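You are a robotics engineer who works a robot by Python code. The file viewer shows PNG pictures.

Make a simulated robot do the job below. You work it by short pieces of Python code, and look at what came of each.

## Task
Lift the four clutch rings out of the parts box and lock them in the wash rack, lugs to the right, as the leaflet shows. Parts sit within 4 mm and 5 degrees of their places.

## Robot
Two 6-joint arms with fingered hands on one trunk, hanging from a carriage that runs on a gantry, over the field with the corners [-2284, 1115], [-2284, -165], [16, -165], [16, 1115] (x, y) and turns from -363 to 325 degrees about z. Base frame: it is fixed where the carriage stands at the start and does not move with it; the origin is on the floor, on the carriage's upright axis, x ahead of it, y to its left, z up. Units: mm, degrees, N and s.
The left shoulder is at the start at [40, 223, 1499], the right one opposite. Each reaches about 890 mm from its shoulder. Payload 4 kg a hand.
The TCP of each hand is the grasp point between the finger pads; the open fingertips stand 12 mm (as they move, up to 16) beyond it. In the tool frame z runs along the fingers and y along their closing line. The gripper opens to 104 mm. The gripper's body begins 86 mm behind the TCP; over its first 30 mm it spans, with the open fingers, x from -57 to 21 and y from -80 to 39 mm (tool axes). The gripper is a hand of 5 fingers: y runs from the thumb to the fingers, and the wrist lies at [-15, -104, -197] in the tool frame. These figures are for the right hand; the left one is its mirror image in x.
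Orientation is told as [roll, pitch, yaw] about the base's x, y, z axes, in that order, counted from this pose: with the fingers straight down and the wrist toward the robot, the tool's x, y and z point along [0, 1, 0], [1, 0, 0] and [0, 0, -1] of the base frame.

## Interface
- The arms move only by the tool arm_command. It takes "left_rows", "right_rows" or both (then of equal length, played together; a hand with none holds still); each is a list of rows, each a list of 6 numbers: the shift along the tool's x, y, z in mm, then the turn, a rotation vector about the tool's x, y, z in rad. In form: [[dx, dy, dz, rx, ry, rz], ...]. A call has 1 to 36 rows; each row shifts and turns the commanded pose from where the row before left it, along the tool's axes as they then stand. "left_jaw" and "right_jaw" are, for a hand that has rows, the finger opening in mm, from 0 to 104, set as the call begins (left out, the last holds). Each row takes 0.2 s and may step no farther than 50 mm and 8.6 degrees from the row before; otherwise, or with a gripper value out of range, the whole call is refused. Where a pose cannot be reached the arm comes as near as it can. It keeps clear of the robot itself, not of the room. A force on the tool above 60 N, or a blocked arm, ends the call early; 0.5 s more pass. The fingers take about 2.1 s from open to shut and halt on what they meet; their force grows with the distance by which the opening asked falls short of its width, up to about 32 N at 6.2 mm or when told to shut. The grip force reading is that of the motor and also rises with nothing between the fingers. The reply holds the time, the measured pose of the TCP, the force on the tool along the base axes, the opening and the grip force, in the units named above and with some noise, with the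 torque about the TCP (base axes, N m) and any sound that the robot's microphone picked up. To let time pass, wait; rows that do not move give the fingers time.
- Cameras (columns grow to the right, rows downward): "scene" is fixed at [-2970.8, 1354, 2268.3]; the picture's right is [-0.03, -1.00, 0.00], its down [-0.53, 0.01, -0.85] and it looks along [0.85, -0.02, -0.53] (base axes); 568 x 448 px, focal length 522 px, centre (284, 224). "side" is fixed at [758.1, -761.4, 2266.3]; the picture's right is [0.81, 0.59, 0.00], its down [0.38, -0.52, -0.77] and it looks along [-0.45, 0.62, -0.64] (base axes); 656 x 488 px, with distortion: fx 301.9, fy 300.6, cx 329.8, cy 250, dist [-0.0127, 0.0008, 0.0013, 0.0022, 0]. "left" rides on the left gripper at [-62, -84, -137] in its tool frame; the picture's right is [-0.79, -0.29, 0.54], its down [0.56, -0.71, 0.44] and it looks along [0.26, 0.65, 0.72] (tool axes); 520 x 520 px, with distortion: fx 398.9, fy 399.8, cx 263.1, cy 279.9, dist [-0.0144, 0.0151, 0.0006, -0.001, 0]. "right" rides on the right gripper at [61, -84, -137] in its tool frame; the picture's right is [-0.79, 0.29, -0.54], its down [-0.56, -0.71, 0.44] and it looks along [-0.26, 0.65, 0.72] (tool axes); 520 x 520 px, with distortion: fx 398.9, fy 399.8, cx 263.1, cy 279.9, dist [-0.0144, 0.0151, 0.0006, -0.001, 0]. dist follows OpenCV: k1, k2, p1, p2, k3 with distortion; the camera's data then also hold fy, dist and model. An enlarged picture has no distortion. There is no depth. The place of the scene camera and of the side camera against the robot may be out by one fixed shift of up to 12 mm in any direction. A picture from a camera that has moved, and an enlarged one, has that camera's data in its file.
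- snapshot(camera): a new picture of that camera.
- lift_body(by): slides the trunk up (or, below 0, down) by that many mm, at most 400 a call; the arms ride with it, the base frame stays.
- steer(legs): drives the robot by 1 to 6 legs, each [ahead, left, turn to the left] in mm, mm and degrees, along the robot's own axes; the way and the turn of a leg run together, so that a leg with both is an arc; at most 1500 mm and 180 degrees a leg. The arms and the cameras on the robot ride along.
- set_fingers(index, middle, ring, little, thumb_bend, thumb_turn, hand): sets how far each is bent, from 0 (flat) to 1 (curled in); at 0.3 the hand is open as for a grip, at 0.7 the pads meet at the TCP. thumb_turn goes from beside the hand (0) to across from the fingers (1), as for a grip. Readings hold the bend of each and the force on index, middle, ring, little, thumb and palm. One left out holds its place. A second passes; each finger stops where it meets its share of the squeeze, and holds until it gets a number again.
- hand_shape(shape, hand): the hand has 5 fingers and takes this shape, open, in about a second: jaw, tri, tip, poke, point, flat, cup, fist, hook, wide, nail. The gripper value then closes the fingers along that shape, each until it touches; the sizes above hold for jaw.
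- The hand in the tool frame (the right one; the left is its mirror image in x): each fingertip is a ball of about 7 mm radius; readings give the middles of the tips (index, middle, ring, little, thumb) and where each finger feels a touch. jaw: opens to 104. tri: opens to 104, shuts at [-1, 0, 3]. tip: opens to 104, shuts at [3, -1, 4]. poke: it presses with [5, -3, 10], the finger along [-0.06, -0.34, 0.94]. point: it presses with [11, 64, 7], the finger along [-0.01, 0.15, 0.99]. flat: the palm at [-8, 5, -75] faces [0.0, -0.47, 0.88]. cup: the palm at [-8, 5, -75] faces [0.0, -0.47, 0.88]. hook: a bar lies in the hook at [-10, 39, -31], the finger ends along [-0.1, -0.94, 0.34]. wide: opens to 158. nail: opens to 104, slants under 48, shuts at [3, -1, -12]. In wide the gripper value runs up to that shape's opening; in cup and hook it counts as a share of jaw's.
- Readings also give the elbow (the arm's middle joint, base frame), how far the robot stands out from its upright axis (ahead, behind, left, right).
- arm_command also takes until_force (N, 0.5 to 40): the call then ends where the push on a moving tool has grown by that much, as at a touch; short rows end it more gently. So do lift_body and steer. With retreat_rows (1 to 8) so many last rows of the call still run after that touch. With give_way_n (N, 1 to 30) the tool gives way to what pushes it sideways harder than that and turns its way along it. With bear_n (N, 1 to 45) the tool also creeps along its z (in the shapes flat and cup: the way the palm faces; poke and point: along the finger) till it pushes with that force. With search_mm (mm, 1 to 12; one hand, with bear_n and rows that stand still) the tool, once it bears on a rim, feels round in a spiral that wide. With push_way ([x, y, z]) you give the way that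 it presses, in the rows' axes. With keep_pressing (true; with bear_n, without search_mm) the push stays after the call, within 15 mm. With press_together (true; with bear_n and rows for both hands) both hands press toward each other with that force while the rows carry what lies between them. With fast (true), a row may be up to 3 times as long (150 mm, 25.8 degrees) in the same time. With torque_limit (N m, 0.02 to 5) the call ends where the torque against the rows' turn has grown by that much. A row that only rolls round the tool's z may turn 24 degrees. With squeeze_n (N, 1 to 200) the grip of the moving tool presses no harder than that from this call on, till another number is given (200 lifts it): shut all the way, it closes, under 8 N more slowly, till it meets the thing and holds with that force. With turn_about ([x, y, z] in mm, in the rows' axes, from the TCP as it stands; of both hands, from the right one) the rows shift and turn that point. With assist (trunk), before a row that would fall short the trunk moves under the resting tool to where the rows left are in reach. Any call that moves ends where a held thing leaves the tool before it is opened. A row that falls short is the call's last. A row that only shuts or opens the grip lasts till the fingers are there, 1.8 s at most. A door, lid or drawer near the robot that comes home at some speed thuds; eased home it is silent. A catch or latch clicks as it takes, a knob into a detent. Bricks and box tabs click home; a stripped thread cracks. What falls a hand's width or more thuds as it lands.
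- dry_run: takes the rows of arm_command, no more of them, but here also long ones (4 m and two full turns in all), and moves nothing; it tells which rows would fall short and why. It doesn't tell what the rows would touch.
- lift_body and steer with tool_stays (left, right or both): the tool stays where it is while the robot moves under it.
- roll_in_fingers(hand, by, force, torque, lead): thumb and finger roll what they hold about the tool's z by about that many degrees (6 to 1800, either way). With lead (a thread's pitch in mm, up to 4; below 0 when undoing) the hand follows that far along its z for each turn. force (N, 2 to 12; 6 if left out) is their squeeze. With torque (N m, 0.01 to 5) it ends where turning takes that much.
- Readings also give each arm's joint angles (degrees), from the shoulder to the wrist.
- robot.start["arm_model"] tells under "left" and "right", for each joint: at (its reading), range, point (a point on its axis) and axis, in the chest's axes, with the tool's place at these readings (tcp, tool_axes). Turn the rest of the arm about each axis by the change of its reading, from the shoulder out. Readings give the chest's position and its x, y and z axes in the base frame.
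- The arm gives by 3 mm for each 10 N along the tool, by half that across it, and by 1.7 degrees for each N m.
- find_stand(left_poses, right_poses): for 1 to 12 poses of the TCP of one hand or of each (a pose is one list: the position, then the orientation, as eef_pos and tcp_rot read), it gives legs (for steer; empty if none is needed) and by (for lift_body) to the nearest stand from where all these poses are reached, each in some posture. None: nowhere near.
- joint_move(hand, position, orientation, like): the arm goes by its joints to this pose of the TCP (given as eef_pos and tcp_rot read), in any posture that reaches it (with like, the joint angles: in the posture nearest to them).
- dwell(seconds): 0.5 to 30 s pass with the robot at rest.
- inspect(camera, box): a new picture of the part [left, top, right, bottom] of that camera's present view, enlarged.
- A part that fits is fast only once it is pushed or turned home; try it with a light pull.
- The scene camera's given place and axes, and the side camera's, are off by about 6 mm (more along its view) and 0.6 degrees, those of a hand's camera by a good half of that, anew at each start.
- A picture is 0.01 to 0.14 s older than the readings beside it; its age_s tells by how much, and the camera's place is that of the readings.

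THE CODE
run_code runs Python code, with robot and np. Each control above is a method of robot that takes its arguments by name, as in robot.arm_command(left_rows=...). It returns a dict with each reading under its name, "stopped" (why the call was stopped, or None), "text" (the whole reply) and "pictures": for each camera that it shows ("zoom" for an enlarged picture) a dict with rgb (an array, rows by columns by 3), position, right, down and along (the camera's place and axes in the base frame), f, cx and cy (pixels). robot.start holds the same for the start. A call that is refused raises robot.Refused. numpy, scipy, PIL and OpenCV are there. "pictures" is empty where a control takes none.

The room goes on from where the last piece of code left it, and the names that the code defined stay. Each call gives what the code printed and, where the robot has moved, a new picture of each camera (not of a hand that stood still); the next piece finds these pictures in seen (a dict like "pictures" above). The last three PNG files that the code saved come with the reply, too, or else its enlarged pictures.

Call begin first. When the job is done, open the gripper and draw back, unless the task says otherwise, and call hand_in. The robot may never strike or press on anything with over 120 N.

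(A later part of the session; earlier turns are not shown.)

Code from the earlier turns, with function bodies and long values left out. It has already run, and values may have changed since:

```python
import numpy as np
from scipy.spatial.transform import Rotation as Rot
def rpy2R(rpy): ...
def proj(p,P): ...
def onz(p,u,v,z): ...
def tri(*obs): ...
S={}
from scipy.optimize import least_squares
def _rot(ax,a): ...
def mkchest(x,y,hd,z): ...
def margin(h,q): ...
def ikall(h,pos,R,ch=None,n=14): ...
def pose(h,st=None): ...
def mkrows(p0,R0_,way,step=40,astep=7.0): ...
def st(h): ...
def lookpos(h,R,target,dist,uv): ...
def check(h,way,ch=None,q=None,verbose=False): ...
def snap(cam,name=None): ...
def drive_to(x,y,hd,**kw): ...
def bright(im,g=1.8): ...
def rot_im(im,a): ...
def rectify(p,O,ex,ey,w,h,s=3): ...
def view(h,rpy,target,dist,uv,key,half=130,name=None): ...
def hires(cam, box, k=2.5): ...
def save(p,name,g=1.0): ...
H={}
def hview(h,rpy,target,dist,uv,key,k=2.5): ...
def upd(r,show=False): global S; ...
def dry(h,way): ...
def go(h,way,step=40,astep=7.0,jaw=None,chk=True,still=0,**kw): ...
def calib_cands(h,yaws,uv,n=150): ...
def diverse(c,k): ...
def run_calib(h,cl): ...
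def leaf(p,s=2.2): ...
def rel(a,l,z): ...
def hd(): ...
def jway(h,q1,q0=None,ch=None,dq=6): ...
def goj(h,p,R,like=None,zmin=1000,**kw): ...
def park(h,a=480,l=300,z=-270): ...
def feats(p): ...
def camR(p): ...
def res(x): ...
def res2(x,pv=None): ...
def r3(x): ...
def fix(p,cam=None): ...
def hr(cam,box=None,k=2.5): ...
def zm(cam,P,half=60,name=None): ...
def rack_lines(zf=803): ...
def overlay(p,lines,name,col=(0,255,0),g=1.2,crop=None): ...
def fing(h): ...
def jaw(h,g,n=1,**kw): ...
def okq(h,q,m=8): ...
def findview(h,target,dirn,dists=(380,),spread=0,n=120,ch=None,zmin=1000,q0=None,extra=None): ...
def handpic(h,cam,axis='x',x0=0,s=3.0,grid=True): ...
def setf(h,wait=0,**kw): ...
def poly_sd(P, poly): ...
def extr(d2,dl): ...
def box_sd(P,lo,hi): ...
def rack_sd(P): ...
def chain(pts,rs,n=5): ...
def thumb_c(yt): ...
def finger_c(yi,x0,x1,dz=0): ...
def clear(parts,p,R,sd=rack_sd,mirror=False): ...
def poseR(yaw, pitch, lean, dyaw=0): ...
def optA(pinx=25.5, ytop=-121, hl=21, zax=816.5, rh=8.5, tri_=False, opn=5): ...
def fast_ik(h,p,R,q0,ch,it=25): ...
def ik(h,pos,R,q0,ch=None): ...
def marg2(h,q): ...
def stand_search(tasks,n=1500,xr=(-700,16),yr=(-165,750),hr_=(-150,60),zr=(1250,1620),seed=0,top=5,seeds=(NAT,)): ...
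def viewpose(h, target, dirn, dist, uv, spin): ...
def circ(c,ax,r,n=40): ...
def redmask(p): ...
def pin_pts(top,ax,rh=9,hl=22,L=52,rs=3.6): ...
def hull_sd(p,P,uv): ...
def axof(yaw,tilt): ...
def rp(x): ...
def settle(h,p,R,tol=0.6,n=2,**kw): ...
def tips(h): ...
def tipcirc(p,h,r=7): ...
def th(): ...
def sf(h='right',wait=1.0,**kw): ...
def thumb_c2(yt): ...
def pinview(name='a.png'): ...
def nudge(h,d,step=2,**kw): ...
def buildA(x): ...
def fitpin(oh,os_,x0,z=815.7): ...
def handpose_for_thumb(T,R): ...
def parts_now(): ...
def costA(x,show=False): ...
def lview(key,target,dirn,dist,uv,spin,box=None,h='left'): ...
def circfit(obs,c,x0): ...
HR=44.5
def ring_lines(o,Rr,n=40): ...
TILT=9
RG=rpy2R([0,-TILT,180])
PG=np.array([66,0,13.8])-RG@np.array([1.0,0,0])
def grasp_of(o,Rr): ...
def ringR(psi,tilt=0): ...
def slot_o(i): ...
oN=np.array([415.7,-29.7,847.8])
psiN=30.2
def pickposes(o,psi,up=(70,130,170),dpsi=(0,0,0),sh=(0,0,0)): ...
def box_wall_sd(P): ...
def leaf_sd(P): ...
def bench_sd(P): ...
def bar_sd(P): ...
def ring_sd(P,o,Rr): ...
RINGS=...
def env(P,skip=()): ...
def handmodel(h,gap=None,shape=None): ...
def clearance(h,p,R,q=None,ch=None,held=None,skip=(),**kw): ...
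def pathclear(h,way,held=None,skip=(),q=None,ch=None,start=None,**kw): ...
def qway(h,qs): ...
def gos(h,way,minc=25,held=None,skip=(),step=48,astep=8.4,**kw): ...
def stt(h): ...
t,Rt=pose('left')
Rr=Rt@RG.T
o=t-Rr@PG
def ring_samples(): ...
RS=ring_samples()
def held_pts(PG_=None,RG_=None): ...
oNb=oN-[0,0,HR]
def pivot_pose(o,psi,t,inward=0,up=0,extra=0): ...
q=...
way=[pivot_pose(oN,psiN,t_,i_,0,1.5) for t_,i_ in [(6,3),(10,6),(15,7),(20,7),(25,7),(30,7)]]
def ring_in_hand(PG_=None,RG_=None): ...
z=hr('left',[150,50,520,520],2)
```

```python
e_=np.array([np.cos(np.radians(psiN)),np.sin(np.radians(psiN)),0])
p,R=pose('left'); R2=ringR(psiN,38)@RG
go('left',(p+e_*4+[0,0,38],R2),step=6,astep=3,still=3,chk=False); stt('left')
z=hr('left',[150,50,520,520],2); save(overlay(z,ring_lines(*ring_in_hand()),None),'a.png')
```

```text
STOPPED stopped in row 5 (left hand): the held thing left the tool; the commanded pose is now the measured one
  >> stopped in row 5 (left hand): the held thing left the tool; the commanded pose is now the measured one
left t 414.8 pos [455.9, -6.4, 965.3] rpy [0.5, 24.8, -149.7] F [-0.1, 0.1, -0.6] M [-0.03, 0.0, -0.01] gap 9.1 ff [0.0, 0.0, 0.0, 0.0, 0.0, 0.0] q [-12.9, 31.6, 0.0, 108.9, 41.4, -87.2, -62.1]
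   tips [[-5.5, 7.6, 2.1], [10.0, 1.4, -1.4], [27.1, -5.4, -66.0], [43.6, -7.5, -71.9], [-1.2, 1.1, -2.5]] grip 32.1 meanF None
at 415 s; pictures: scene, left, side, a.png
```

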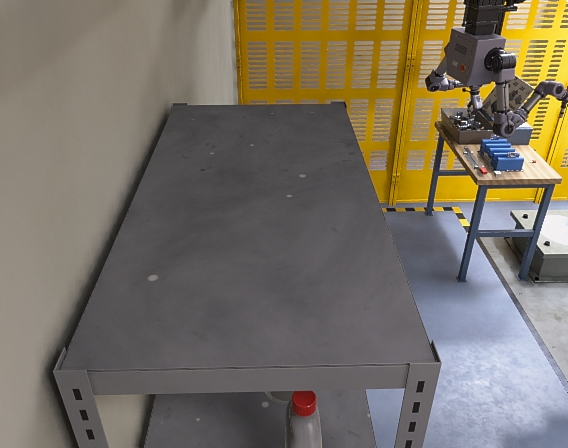

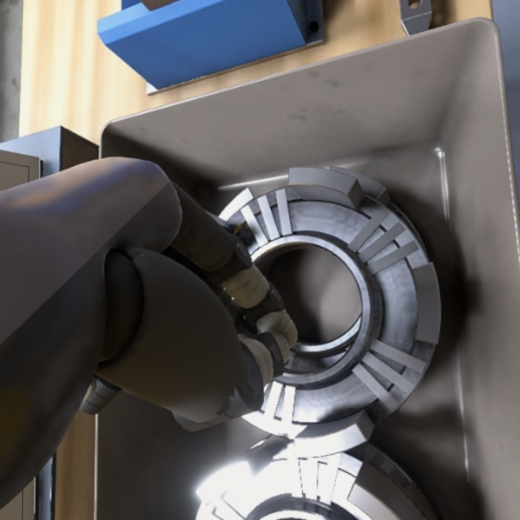

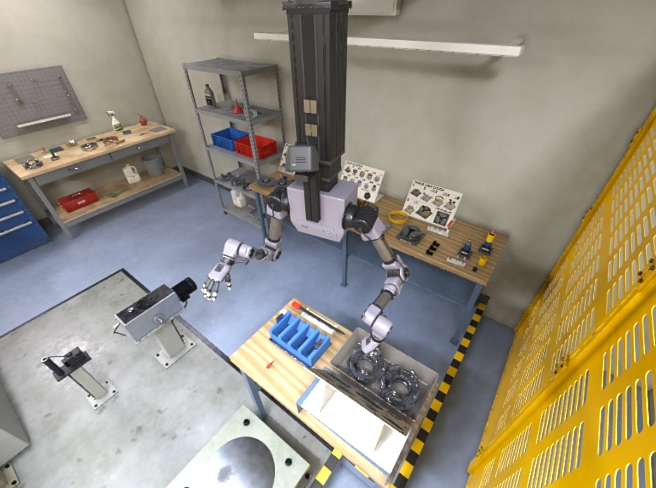

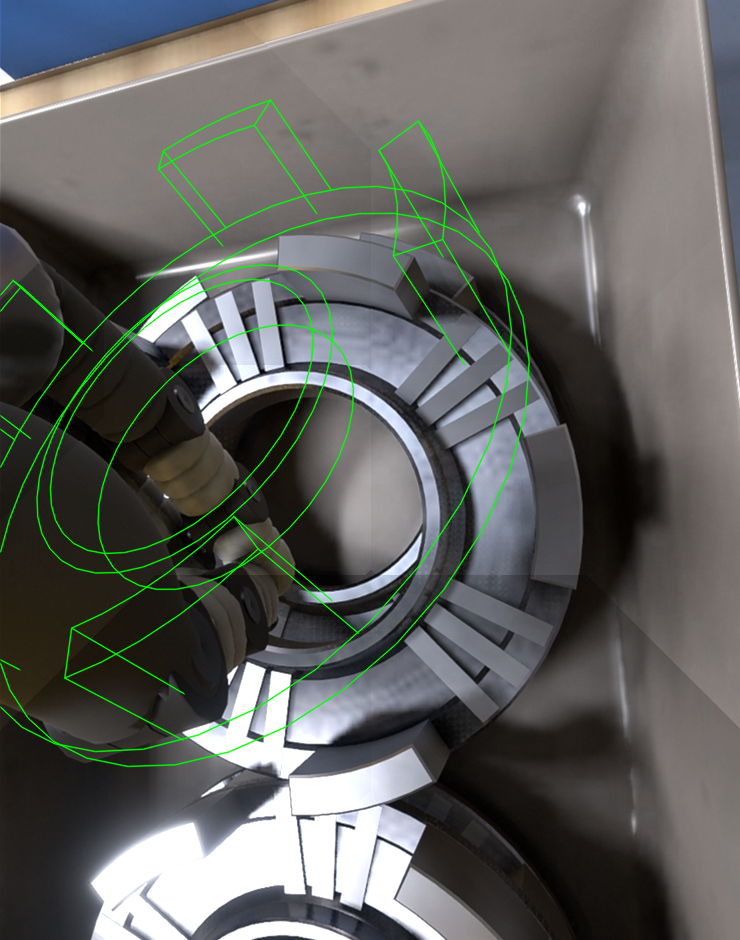

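```python
p,R=pose('left'); go('left',(p+[10,5,50],R),step=20,jaw=62)
way=[(np.array([520,60,1040.]),rpy2R([0,5,-135]))]; gos('left',way); upd(robot.dwell(seconds=0.5))
H['c1']=hr('left',[220,150,520,520],2.2); H['c2']=zm('side',[470,-30,860],42)
save(H['c1'],'a.png',1.2); save(H['c2'],'b.png',1.2)
```

```text
clear ((108.9, 'Nt', [-8.0, 37.0, 4.0], [478.0, 11.0, 1020.0]), 0.0, 45.0)
Traceback (most recent call last):
  File "code89", line 3, in <module>
    way=[(np.array([520,60,1040.]),rpy2R([0,5,-135]))]; gos('left',way); upd(robot.dwell(seconds=0.5))
                                                        ~~~^^^^^^^^^^^^
  File "code83", line 55, in gos
    return go(h,way,step=step,astep=astep,**kw)
  File "code26", line 11, in go
    if t: raise Exception(t)
          ^^^^^^^^^^^^^^^^^^
Exception: left hand would fall short: row 2 (row 2: the arm can't take that pose from this posture; short by 41.0 mm and 12.0 degrees; the last pose is in reach with the trunk moved by 50.0 mm; with assist the robot looks for a place from which the rows are in reach)
at 417 s; pictures: scene, left, side
```

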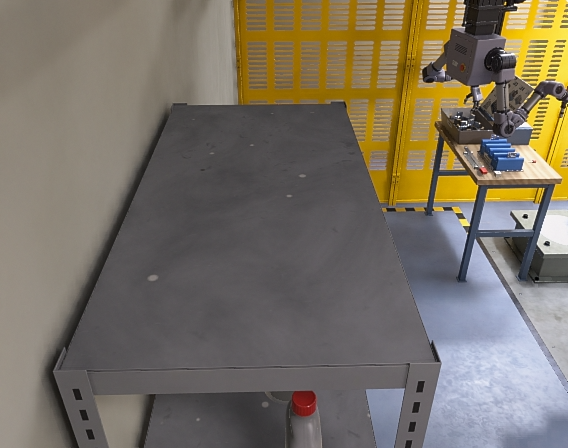

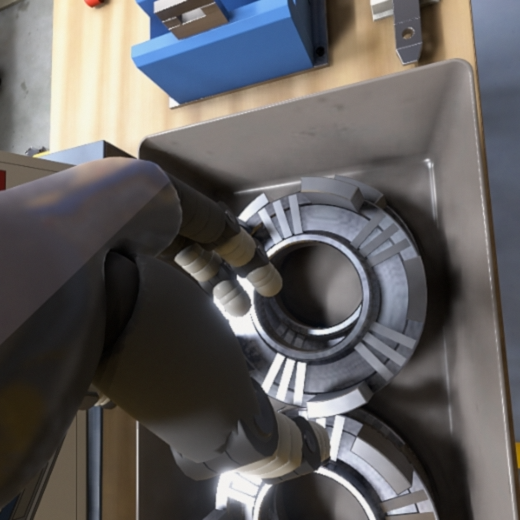

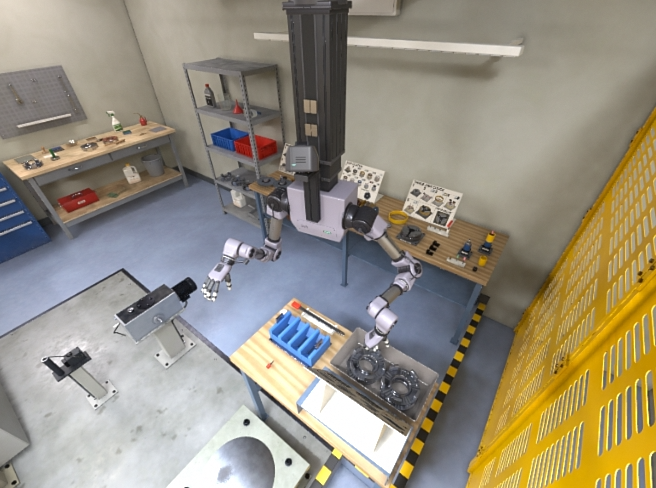

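```python
H['c1']=hr('left',[220,160,450,480],3)
gos('left',[(np.array([520,-20,1010.]),rpy2R([0,0,-160]))]); upd(robot.dwell(seconds=0.5))
H['c2']=hr('left',[220,160,520,480],3)
save(np.hstack([H['c1']['rgb'],H['c2']['rgb']]),'a.png',1.3)
```

```text
clear ((105.7, 'Nt', [10.0, 37.0, 4.0], [485.0, -7.0, 1013.0]), 30.2, 0.1)
at 418 s; pictures: scene, left, side, a.png
```

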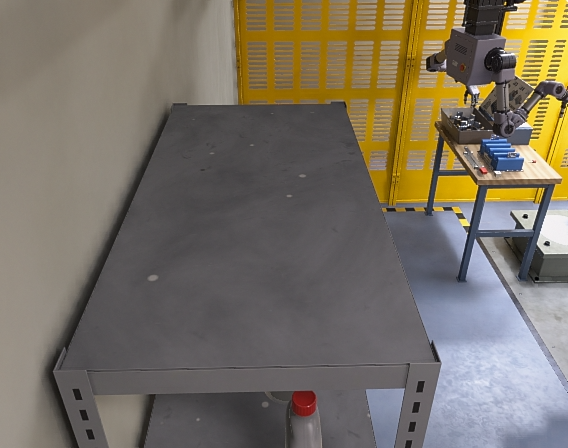

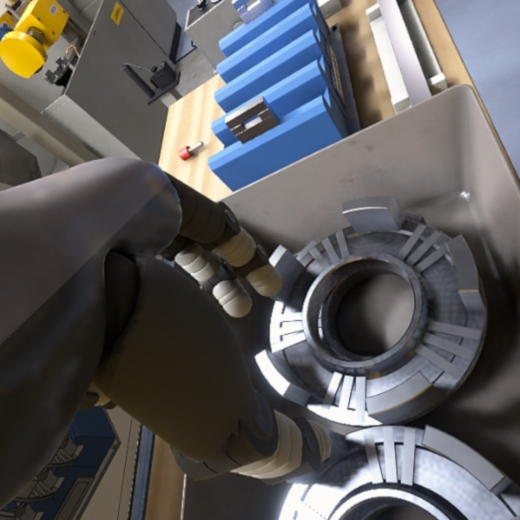

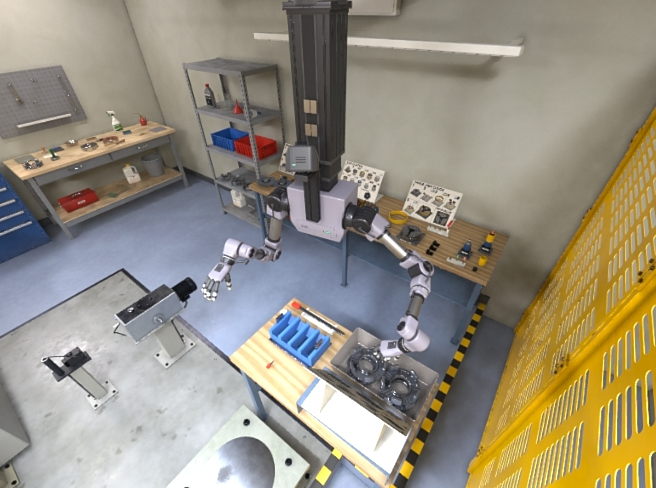

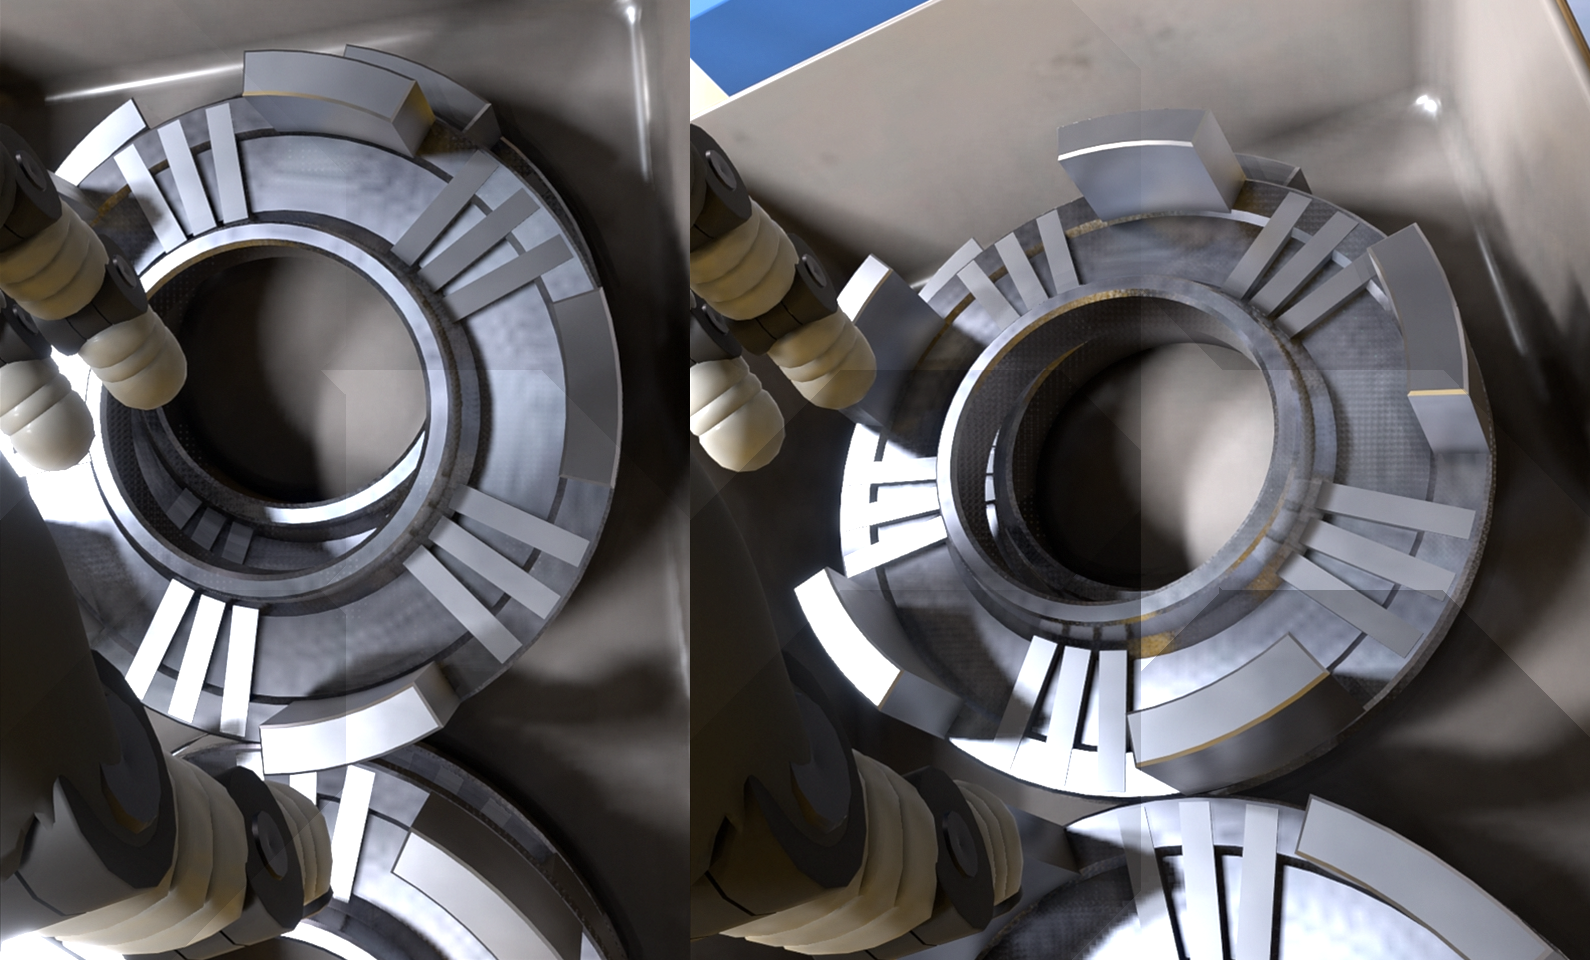

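```python
CORN=np.array([(r_*np.cos(np.radians(72*k+s_)),r_*np.sin(np.radians(72*k+s_)),HR) for k in range(5) for s_ in (-14,14) for r_ in (88.2,78.3)])
def fitring(obs,o0,Rr0,flat=False,it=3,w=0.0):
    def P(x): return o0+x[:3],(Rot.from_rotvec([0,0,x[3]/88]).as_matrix()@Rr0 if flat else Rot.from_rotvec(x[3:]/88).as_matrix()@Rr0)
    x=np.zeros(4 if flat else 6)
    for k in range(it):
        o,Rr=P(x); idx=[np.linalg.norm(proj(p,CORN@Rr.T+o)[None]-np.array(uv)[:,None],axis=2).argmin(1) for p,uv in obs]
        def f(x):
            o,Rr=P(x); return np.r_[np.concatenate([((proj(p,CORN[i]@Rr.T+o)-np.array(uv))*np.linalg.norm(o-p['position'])/p['f']).ravel() for (p,uv),i in zip(obs,idx)]),w*x]
        s_=least_squares(f,x,loss='soft_l1'); x=s_.x
    o,Rr=P(x); print('ring',o,'lug az',np.degrees(np.arctan2(Rr[1,0],Rr[0,0])).round(1),'axis',Rr[:,2].round(3),'rms',np.sqrt(np.mean(s_.fun**2)).round(2)); return o,Rr
ob=[(H['c1'],[(244,51),(244,94),(416,81),(394,119),(601,287),(555,303),(614,485),(562,477),(261,729),(265,775),(410,683),(444,729)]),
(H['c2'],[(368,128),(369,158),(517,111),(502,144),(726,223),(679,252),(777,391),(719,393),(600,636),(638,672),(438,715),(450,769),(104,590),(137,567),(188,707),(210,673),(181,255),(200,273)])]
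Xs=np.array([tri((H['c1'],*a),(H['c2'],*b))[0] for a,b in [((244,51),(368,128)),((416,81),(517,111)),((601,287),(726,223)),((614,485),(777,391)),((444,729),(638,672)),((265,775),(450,769))]]); print(Xs)
s_=least_squares(lambda c:np.linalg.norm(Xs[:,:2]-c,axis=1)-88.2,[430,-25]); c=s_.x; az=np.degrees(np.arctan2(*(Xs[4:,:2].mean(0)-c)[::-1])); print(c,az)
o1,Rr1=fitring(ob,np.r_[c,847.8],ringR(az))
save(overlay(H['c2'],ring_lines(o1,Rr1)+ring_lines(*RINGS['Ft']),None),'a.png')
```

```text
[[342.9 -18.4 888.3]
 [358.   23.5 888.9]
 [411.8  61.7 888. ]
 [456.   60.9 888.1]
 [509.7  21.1 889.9]
 [522.7 -21.9 886.9]]
[432.88 -23.71] 15.630397578971028
ring [433.41 -25.39 846.43] lug az 17.0 axis [0.01 0.01 1.  ] rms 0.84
at 418 s; pictures: a.png
```

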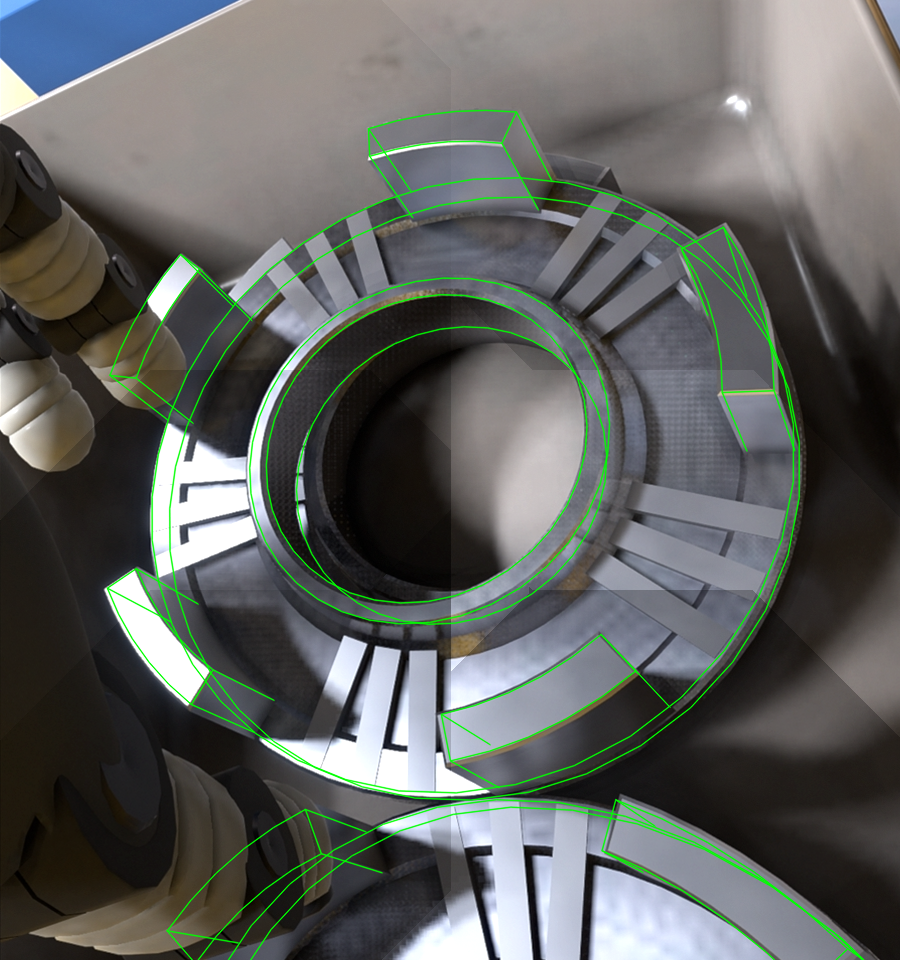

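```python
def setgrasp(tilt,zt):
    global TILT,RG,PG
    TILT=tilt; RG=rpy2R([0,-tilt,180]); PG=np.array([66,0,zt])-RG@np.array([1.0,0,0])
setgrasp(3,12.0)
o1=np.array([433.4,-25.4,847.0]); RINGS['Nt']=(o1,ringR(17)); RINGS['Nb']=(np.array([415.7,-25.7,802.5]),ringR(76))
for psi in (89,70,53,40):
    p,R=grasp_of(o1,ringR(psi)); q,e=ik('left',p,R,[0,30,0,70,70,-70,-80])
    print(psi,q,e,clearance('left',p,R,q,skip=('Nt','Nb'),gap=56),clearance('left',p,R,q,skip=('Nt','Nb'),gap=42))
p,R=grasp_of(o1,ringR(89)); q,e=ik('left',p+[0,0,90],R,[0,30,0,70,70,-70,-80]); print(q,e)
```

```text
89 [-33.5   27.51   0.    97.11  40.35 -23.92 -20.61] 0.18543016081330882 (-3.4, 'box', [-2.0, -46.0, -53.0]) (0.3, 'box', [-2.0, -42.0, -51.0])
70 [-28.75  37.16   0.    92.16  73.58 -32.7  -56.76] 0.00020912459635617336 (2.5, 'box', [-2.0, -46.0, -53.0]) (6.0, 'box', [-2.0, -42.0, -51.0])
53 [-20.23  39.99   0.    83.05  86.4  -47.81 -79.82] 0.021085708431422174 (17.9, 'box', [-2.0, -46.0, -53.0]) (20.8, 'box', [-2.0, -42.0, -51.0])
40 [-11.77  39.16   0.    74.73  86.7  -61.16 -92.76] 0.0031432810780555433 (23.3, 'Ft', [-1.0, -45.0, -32.0]) (24.1, 'Ft', [-1.0, -41.0, -37.0])
[-44.62  39.2    0.   113.62  24.85 -25.12   6.94] 0.25337129305434164
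at 418 s; pictures: none, as the robot has not moved
```

```python
def descend_grasp(o,psi,gap=60,zapp=90,look=False):
    p,R=grasp_of(o,ringR(psi))
    go('left',(p+[0,0,zapp],R),step=30,jaw=gap); 
    go('left',(p+[0,0,32],R),step=10,until_force=6,still=1)
    if S['stopped']: stt('left'); raise Exception('stopped')
    go('left',(p+[0,0,8],R),step=5,until_force=6,still=2,chk=False)
    if S['stopped']: stt('left'); raise Exception('stopped')
    go('left',(p,R),step=2,until_force=6,still=2,chk=False); print('err',pose('left')[0]-p)
    if S['stopped']: stt('left'); raise Exception('stopped')
    return p,R
p,R=descend_grasp(o1,41)
jaw('left',0,n=6); stt('left')
p0,R0_=pose('left'); way=[]
for s_ in np.linspace(0,1,9)[1:]:
    Rz=_rot([0,0,1],24*s_); way.append((o1+np.array([-5,2,0])*s_+Rz@(p0-o1)+[0,0,2],Rz@R0_))
go('left',way,step=6,astep=3,still=2); stt('left')
nudge('left',[0,0,-2],still=1); jaw('left',60,n=5); nudge('left',[0,0,110],step=20); upd(robot.dwell(seconds=0.5))
H['c1']=hr('left',[220,160,520,520],2.5)
o1b=o1+[-5,2,0]; save(overlay(H['c1'],ring_lines(o1b,ringR(41)),None),'a.png')
```

```text
>> left_touch: [-, -, [28.0, -4.6, -32.0], -, -]
err [0.95 0.45 0.6 ]
  >> left_touch: [[-9.0, 24.5, 4.1], [9.9, 23.2, 3.2], -, -, [1.8, -23.0, 2.6]]
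left t 428.1 pos [483.6, 19.5, 859.2] rpy [0.1, -2.4, -139.0] F [-0.2, -0.3, 1.2] M [0.08, -0.04, 0.07] gap 35.5 ff [16.1, 15.1, 0.0, 0.1, 30.9, 0.1] q [-13.1, 39.4, 0.0, 76.5, 86.2, -59.7, -90.7]
   tips [[-7.1, 27.1, 3.8], [9.8, 26.8, 3.3], [26.7, -5.0, -65.5], [42.6, -8.5, -69.9], [-0.4, -26.8, 3.0]] grip 32.4 meanF [-0.22, -0.61, 1.8]
  >> left_touch: [[-8.1, 22.0, 3.9], [11.0, 22.4, 3.6], -, -, [-0.3, -24.0, 2.7]]
left t 431.0 pos [453.5, 38.3, 861.2] rpy [-0.1, -2.5, -115.1] F [0.5, -0.4, -2.4] M [0.06, -0.04, -0.3] gap 33.1 ff [14.9, 15.3, 0.0, 0.0, 29.7, 0.1] q [-27.8, 38.3, 0.0, 91.7, 76.8, -36.4, -62.3]
   tips [[-7.7, 25.3, 3.8], [10.7, 26.1, 4.1], [26.0, -4.0, -65.5], [42.8, -7.8, -70.0], [0.1, -27.2, 2.7]] grip 31.8 meanF [0.2, -1.12, -3.29]
  >> left_touch: [[-8.8, 22.1, 4.0], [10.9, 22.5, 4.2], -, -, [0.1, -23.6, 3.1]]
  >> left_touch: [-, -, [27.2, -3.4, -32.0], -, -]
at 436 s; pictures: scene, left, side, a.png
```

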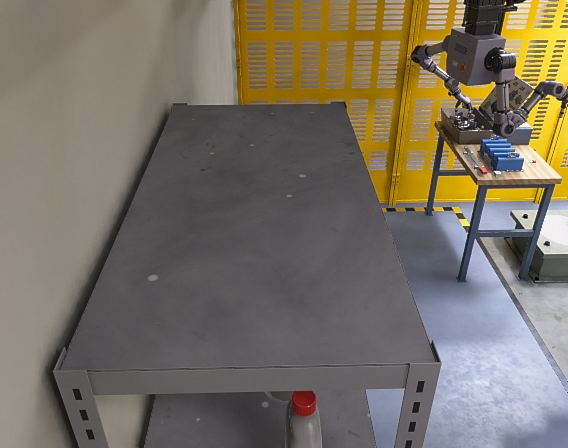

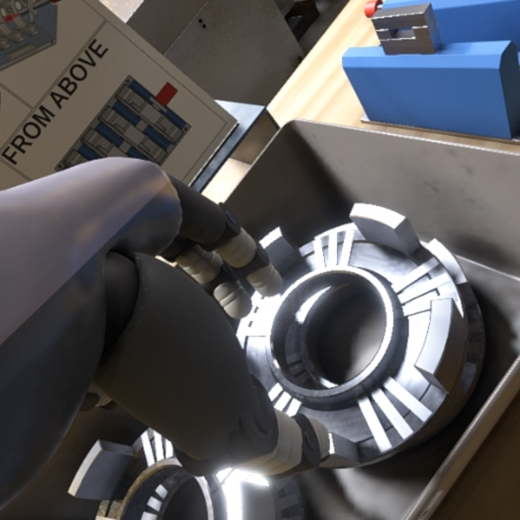

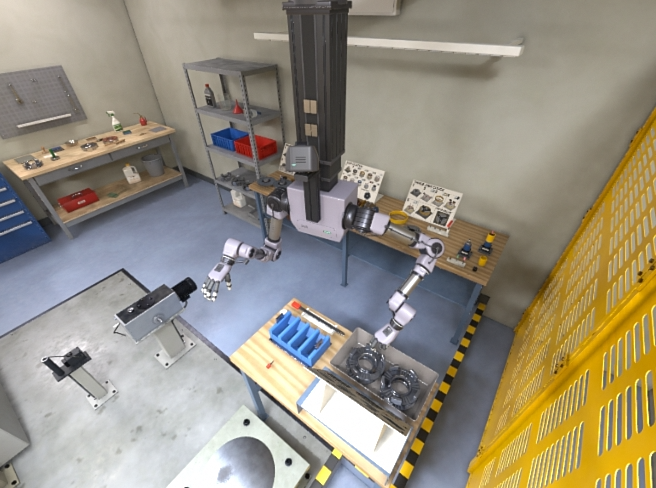

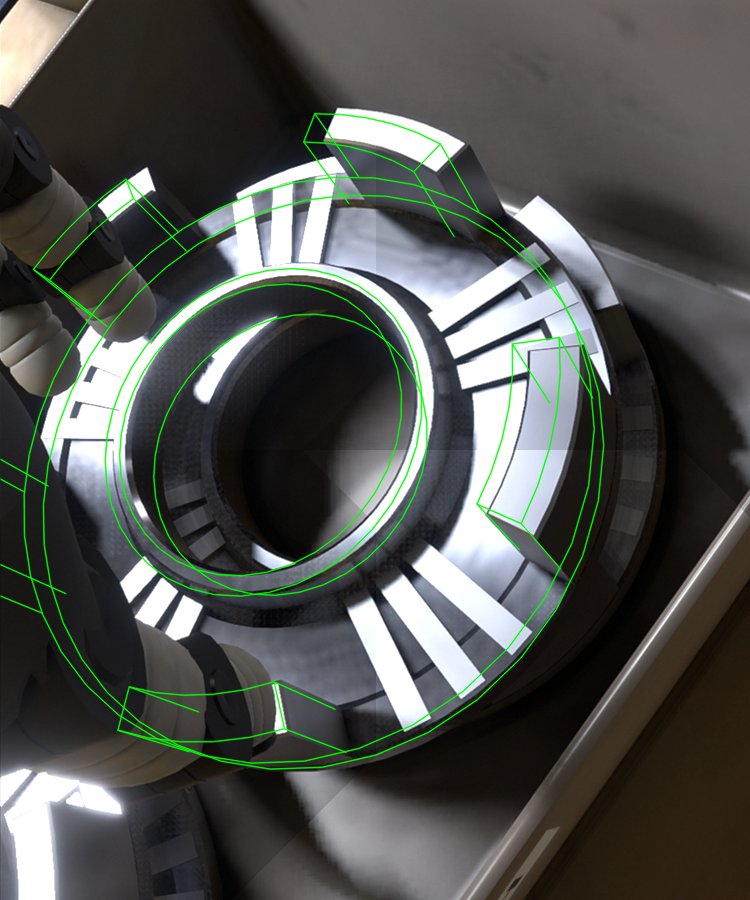

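```python
o1,Rr1=fitring([(H['c1'],[(338,108),(323,139),(470,143),(444,172),(528,350),(582,344),(487,512),(522,524),(148,167),(155,190),(275,684),(283,733)])],o1b,ringR(41),flat=True)
for uv in [(540,196),(515,216),(620,304),(591,310),(338,157),(237,194)]:
    P=onz(H['c1'],*uv,847); d=P[:2]-[415.7,-25.7]; print(P,np.linalg.norm(d),np.degrees(np.arctan2(d[1],d[0])))
o2,Rr2=fitring([(H['c1'],[(540,196),(515,216),(620,304),(591,310),(338,157),(237,194)])],np.array([415.7,-25.7,802.5]),ringR(84),flat=True,w=0.1)
im=overlay(H['c1'],ring_lines(o1,Rr1),None); save(overlay(dict(H['c1'],rgb=im),ring_lines(o2,Rr2),None,col=(255,0,0),g=1),'a.png')
```

```text
ring [425.34 -20.97 846.77] lug az 38.4 axis [0. 0. 1.] rms 1.1
[325.95  -2.84 847.  ] 92.62041384985609 165.70950237003856
[334.36  -5.51 847.  ] 83.80946452008624 166.06264628132644
[346.76  34.42 847.  ] 91.47327916887629 138.9129444454687
[351.37  29.11 847.  ] 84.5101815682064 139.56977360248212
[337.11 -72.83 847.  ] 91.63795429440623 -149.0488497052592
[ 363.85 -100.26  847.  ] 90.81459447880302 -124.81788237085902
ring [411.9  -23.14 804.41] lug az 80.2 axis [0. 0. 1.] rms 1.37
at 436 s; pictures: a.png
```

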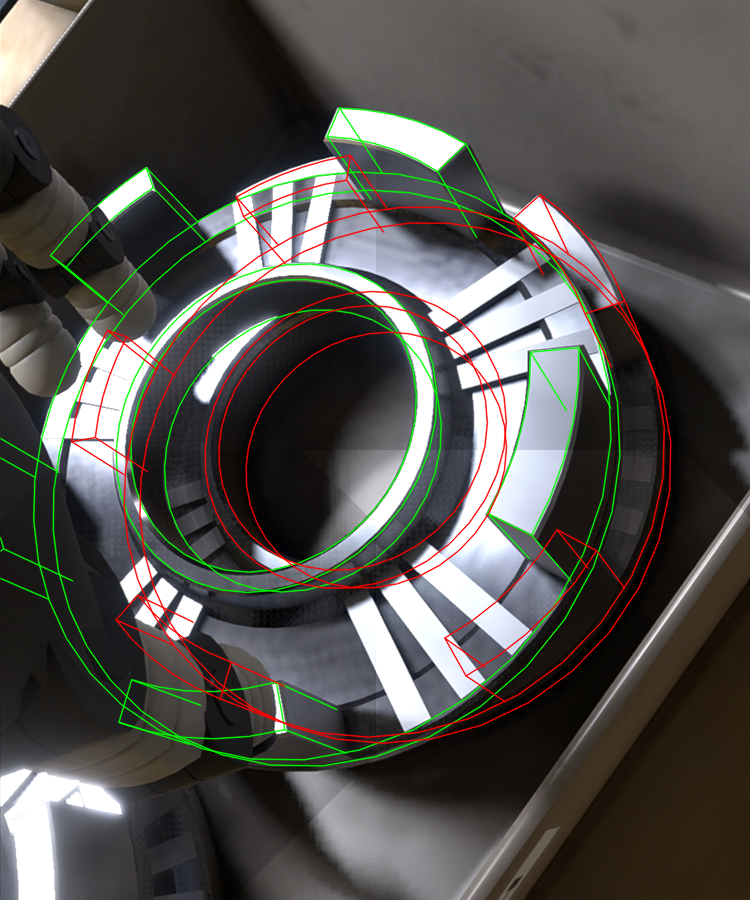

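```python
o1[2]=847.0; psi1=38.4; RINGS['Nt']=(o1,ringR(psi1)); RINGS['Nb']=(np.array([413,-24,802.5]),ringR(80))
p,R=descend_grasp(o1,psi1)
jaw('left',0,n=6); stt('left')
G0=hr('left',[200,90,430,420],2.2); pg,Rg=pose('left')
tang=np.array([np.sin(np.radians(psi1)),-np.cos(np.radians(psi1)),0])  # turning about this raises the gripped side
def rotrows(h,ang,axis,d=(0,0,0),n=2,still=3,**kw):
    p,R=pose(h); upd(robot.arm_command(**{h+'_rows':mkrows(p,R,[(p+np.array(d,float),_rot(axis,ang)@R)],step=max(np.linalg.norm(d)/n,1e-3)*1.001+1e-6,astep=max(abs(ang)/n,1e-3)*1.001)+[[0.]*6]*still},**kw))
def rep():
    p,R=pose('left'); print('dz',round(p[2]-pg[2],1),'rot',np.degrees(Rot.from_matrix(R@Rg.T).as_rotvec()@tang).round(1),'F',S.get('left_mean force'),'Mt',round(float(np.array(S['left_moment'])@tang),2),'ff',S['left_finger forces'])
rotrows('left',0,tang,(0,0,11),n=3); rep(); ims=[G0['rgb']]
for k in range(4):
    rotrows('left',-2.5,tang,(0,0,0.6)); rep()
    if S['stopped'] or S['left_mean force'][2]<-19: break
ims.append(hr('left',[200,90,430,420],2.2)['rgb']); save(np.hstack(ims),'a.png',1.4)
```

```text
err [-0.34 -0.5  -0.6 ]
  >> left_touch: [[-8.8, 23.5, 4.0], [11.0, 20.7, 3.3], -, -, [1.2, -24.4, 3.1]]
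left t 445.4 pos [476.3, 20.5, 858.1] rpy [0.3, -2.6, -141.9] F [-0.8, 0.1, 0.7] M [0.04, -0.08, 0.16] gap 34.8 ff [16.6, 15.4, 0.0, 0.0, 31.5, 0.1] q [-13.1, 38.9, 0.0, 76.8, 85.7, -61.3, -93.0]
   tips [[-8.6, 27.2, 3.9], [10.7, 24.9, 4.4], [26.2, -7.1, -62.7], [42.3, -8.8, -67.7], [0.6, -30.1, 3.5]] grip 32.0 meanF [-0.2, -0.04, 0.1]
  >> left_touch: [[-9.3, 24.0, 3.9], [11.4, 22.1, 3.5], -, -, [0.8, -23.3, 2.9]]
dz 7.2 rot 0.6 F [0.67, -2.24, -12.0] Mt 0.39 ff [17.2, 14.8, 0.0, 0.0, 30.4, 0.1]
  >> left_touch: [[-8.7, 24.0, 4.1], [11.6, 22.0, 4.0], -, -, [1.3, -23.9, 3.5]]
dz 7.8 rot -2.3 F [0.53, -1.1, -12.9] Mt 0.45 ff [17.6, 15.1, 0.0, 0.0, 30.9, 0.0]
  >> left_touch: [[-8.7, 23.9, 4.6], [10.8, 21.7, 3.5], -, -, [1.1, -24.7, 4.1]]
dz 8.1 rot -4.3 F [0.46, -0.82, -13.39] Mt 0.57 ff [18.5, 15.7, 0.1, 0.0, 32.0, 0.0]
  >> left_touch: [[-9.1, 23.7, 3.2], [10.4, 22.5, 4.1], -, -, [1.9, -23.5, 3.8]]
dz 9.3 rot -7.1 F [0.38, -0.76, -14.43] Mt 0.67 ff [18.6, 16.3, 0.0, 0.0, 32.6, 0.1]
  >> left_touch: [[-8.3, 23.9, 2.7], [10.9, 23.1, 4.5], -, -, [0.8, -24.9, 4.2]]
dz 9.5 rot -9.4 F [0.4, -0.99, -14.87] Mt 0.67 ff [18.6, 16.0, 0.0, 0.1, 32.4, 0.1]
at 451 s; pictures: scene, left, side, a.png
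```

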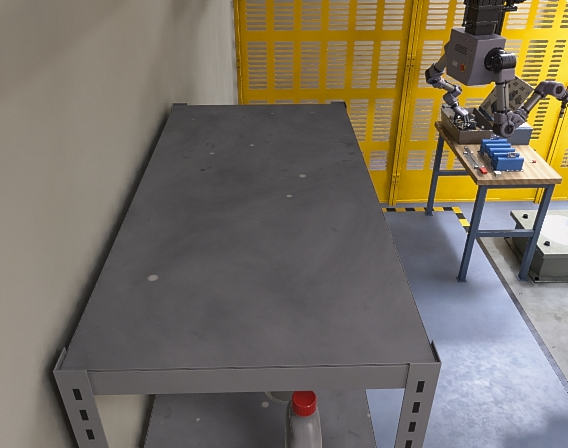

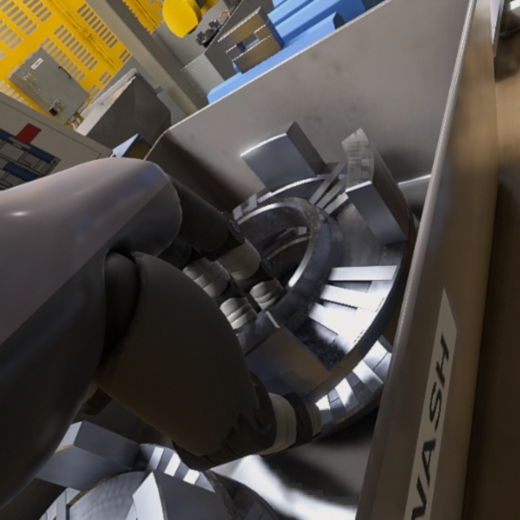

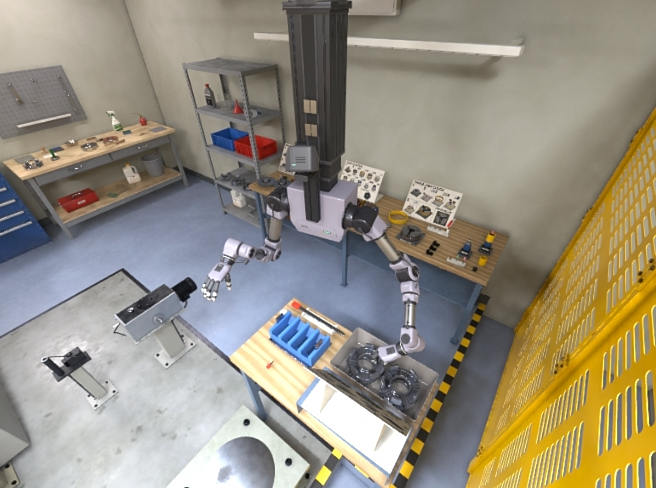

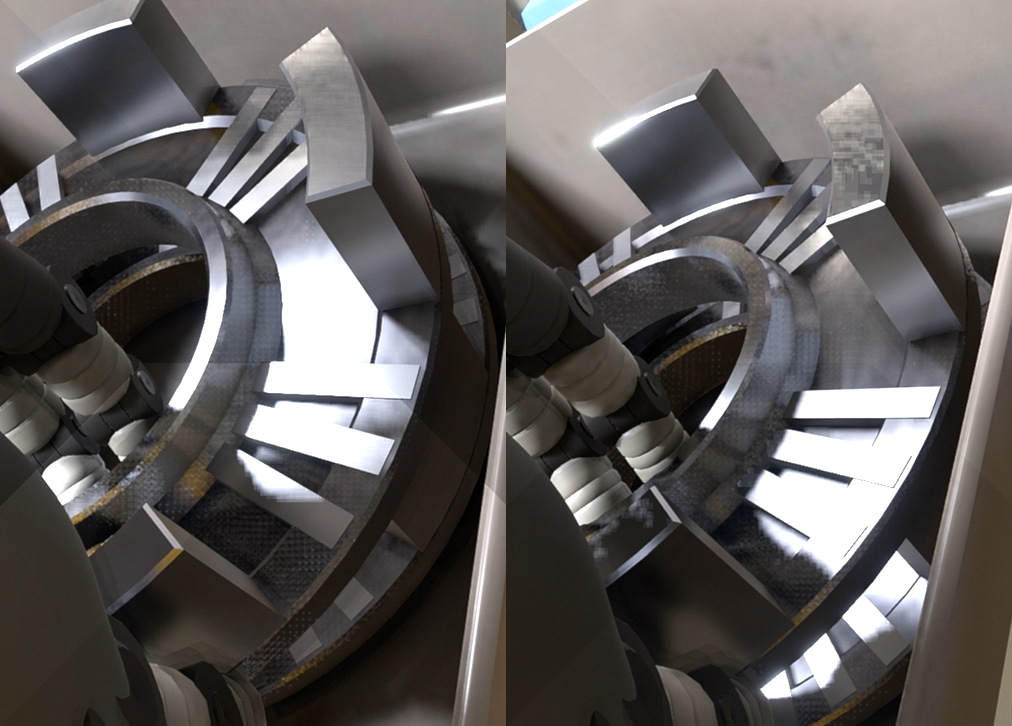

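```python
rotrows('left',0,tang,(0,0,-9),n=3,still=2); rep()
rotrows('left',0,tang,(-8.5,0.5,0),n=3,still=2); rep()
rotrows('left',0,tang,(0,0,-3),n=1,still=2); rep()
jaw('left',62,n=6); nudge('left',[0,0,50],step=10)
gos('left',[(np.array([490,-10,1000.]),rpy2R([0,10,-150]))]); upd(robot.dwell(seconds=0.5))
H['c1']=hr('left',[220,160,520,520],2.5)
o1=np.array([417,-20.5,847]); im=overlay(H['c1'],ring_lines(o1,ringR(psi1)),None); save(overlay(dict(H['c1'],rgb=im),ring_lines(*RINGS['Nb'])[5:],None,col=(255,0,0),g=1),'a.png')
```

```text
>> left_touch: [[-9.3, 23.8, 2.7], [11.1, 22.1, 2.6], -, -, [-0.5, -25.0, 4.8]]
dz 5.2 rot -10.0 F [0.32, 1.32, -1.55] Mt 0.36 ff [16.6, 16.5, 0.0, 0.0, 32.7, 0.0]
  >> left_touch: [[-8.6, 23.6, 2.9], [10.7, 21.6, 2.6], -, -, [1.3, -25.6, 4.1]]
dz 4.5 rot -9.7 F [4.95, 0.08, -0.4] Mt 0.42 ff [17.0, 15.3, 0.0, 0.0, 34.7, 0.1]
  >> left_touch: [[-9.2, 23.2, 2.7], [10.4, 20.8, 2.5], -, -, [1.3, -26.5, 4.4]]
dz 4.0 rot -9.9 F [3.69, 1.9, 5.92] Mt 0.37 ff [17.2, 16.2, 0.1, 0.0, 36.0, 0.0]
clear ((22.0, 'Nt', [-0.0, -39.0, 3.0], [473.0, 17.0, 928.0]), 38.0, 0.1)
Traceback (most recent call last):
  File "code96", line 6, in <module>
    gos('left',[(np.array([490,-10,1000.]),rpy2R([0,10,-150]))]); upd(robot.dwell(seconds=0.5))
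    ~~~^^^^^^^^^^^^^^^^^^^^^^^^^^^^^^^^^^^^^^^^^^^^^^^^^^^^^^^^^
  File "code83", line 54, in gos
    if c[0][0]<minc: raise Exception('too close')
                     ^^^^^^^^^^^^^^^^^^^^^^^^^^^^
Exception: too close
at 459 s; pictures: scene, left, side
```

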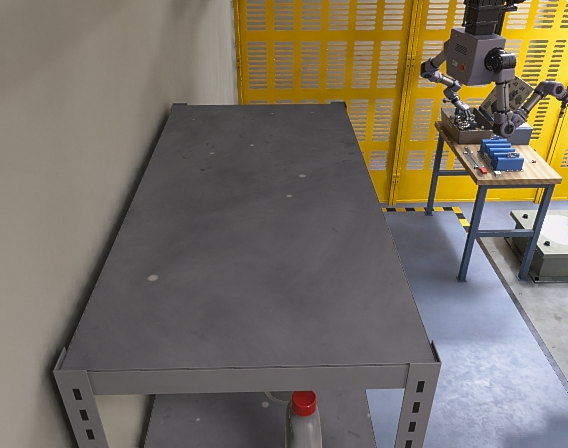

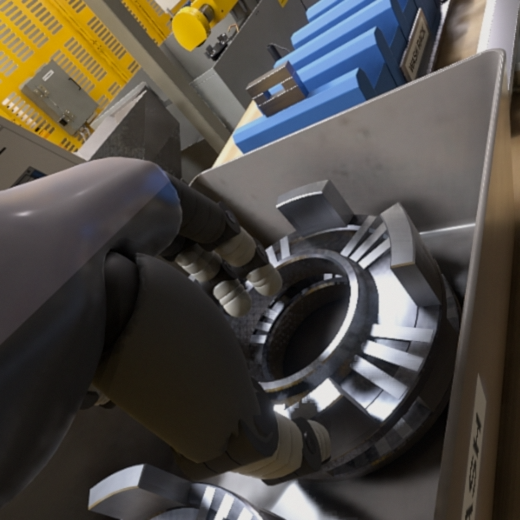

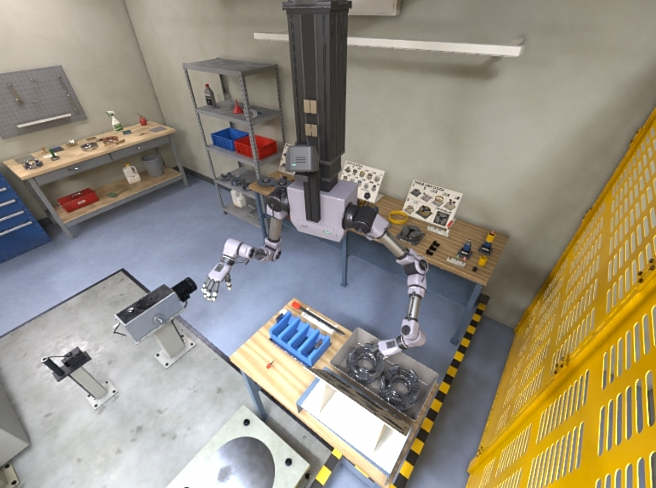

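```python
gos('left',[(np.array([490,-10,1000.]),rpy2R([0,10,-150]))],minc=15); upd(robot.dwell(seconds=0.5))
H['c1']=hr('left',[220,160,520,520],2.5)
o1=np.array([417,-20.5,847]); im=overlay(H['c1'],ring_lines(o1,ringR(psi1)),None); save(overlay(dict(H['c1'],rgb=im),ring_lines(*RINGS['Nb'])[5:],None,col=(255,0,0),g=1),'a.png')
```

```text
clear ((22.0, 'Nt', [-0.0, -39.0, 3.0], [473.0, 17.0, 928.0]), 38.0, 0.1)
at 460 s; pictures: scene, left, side, a.png
```

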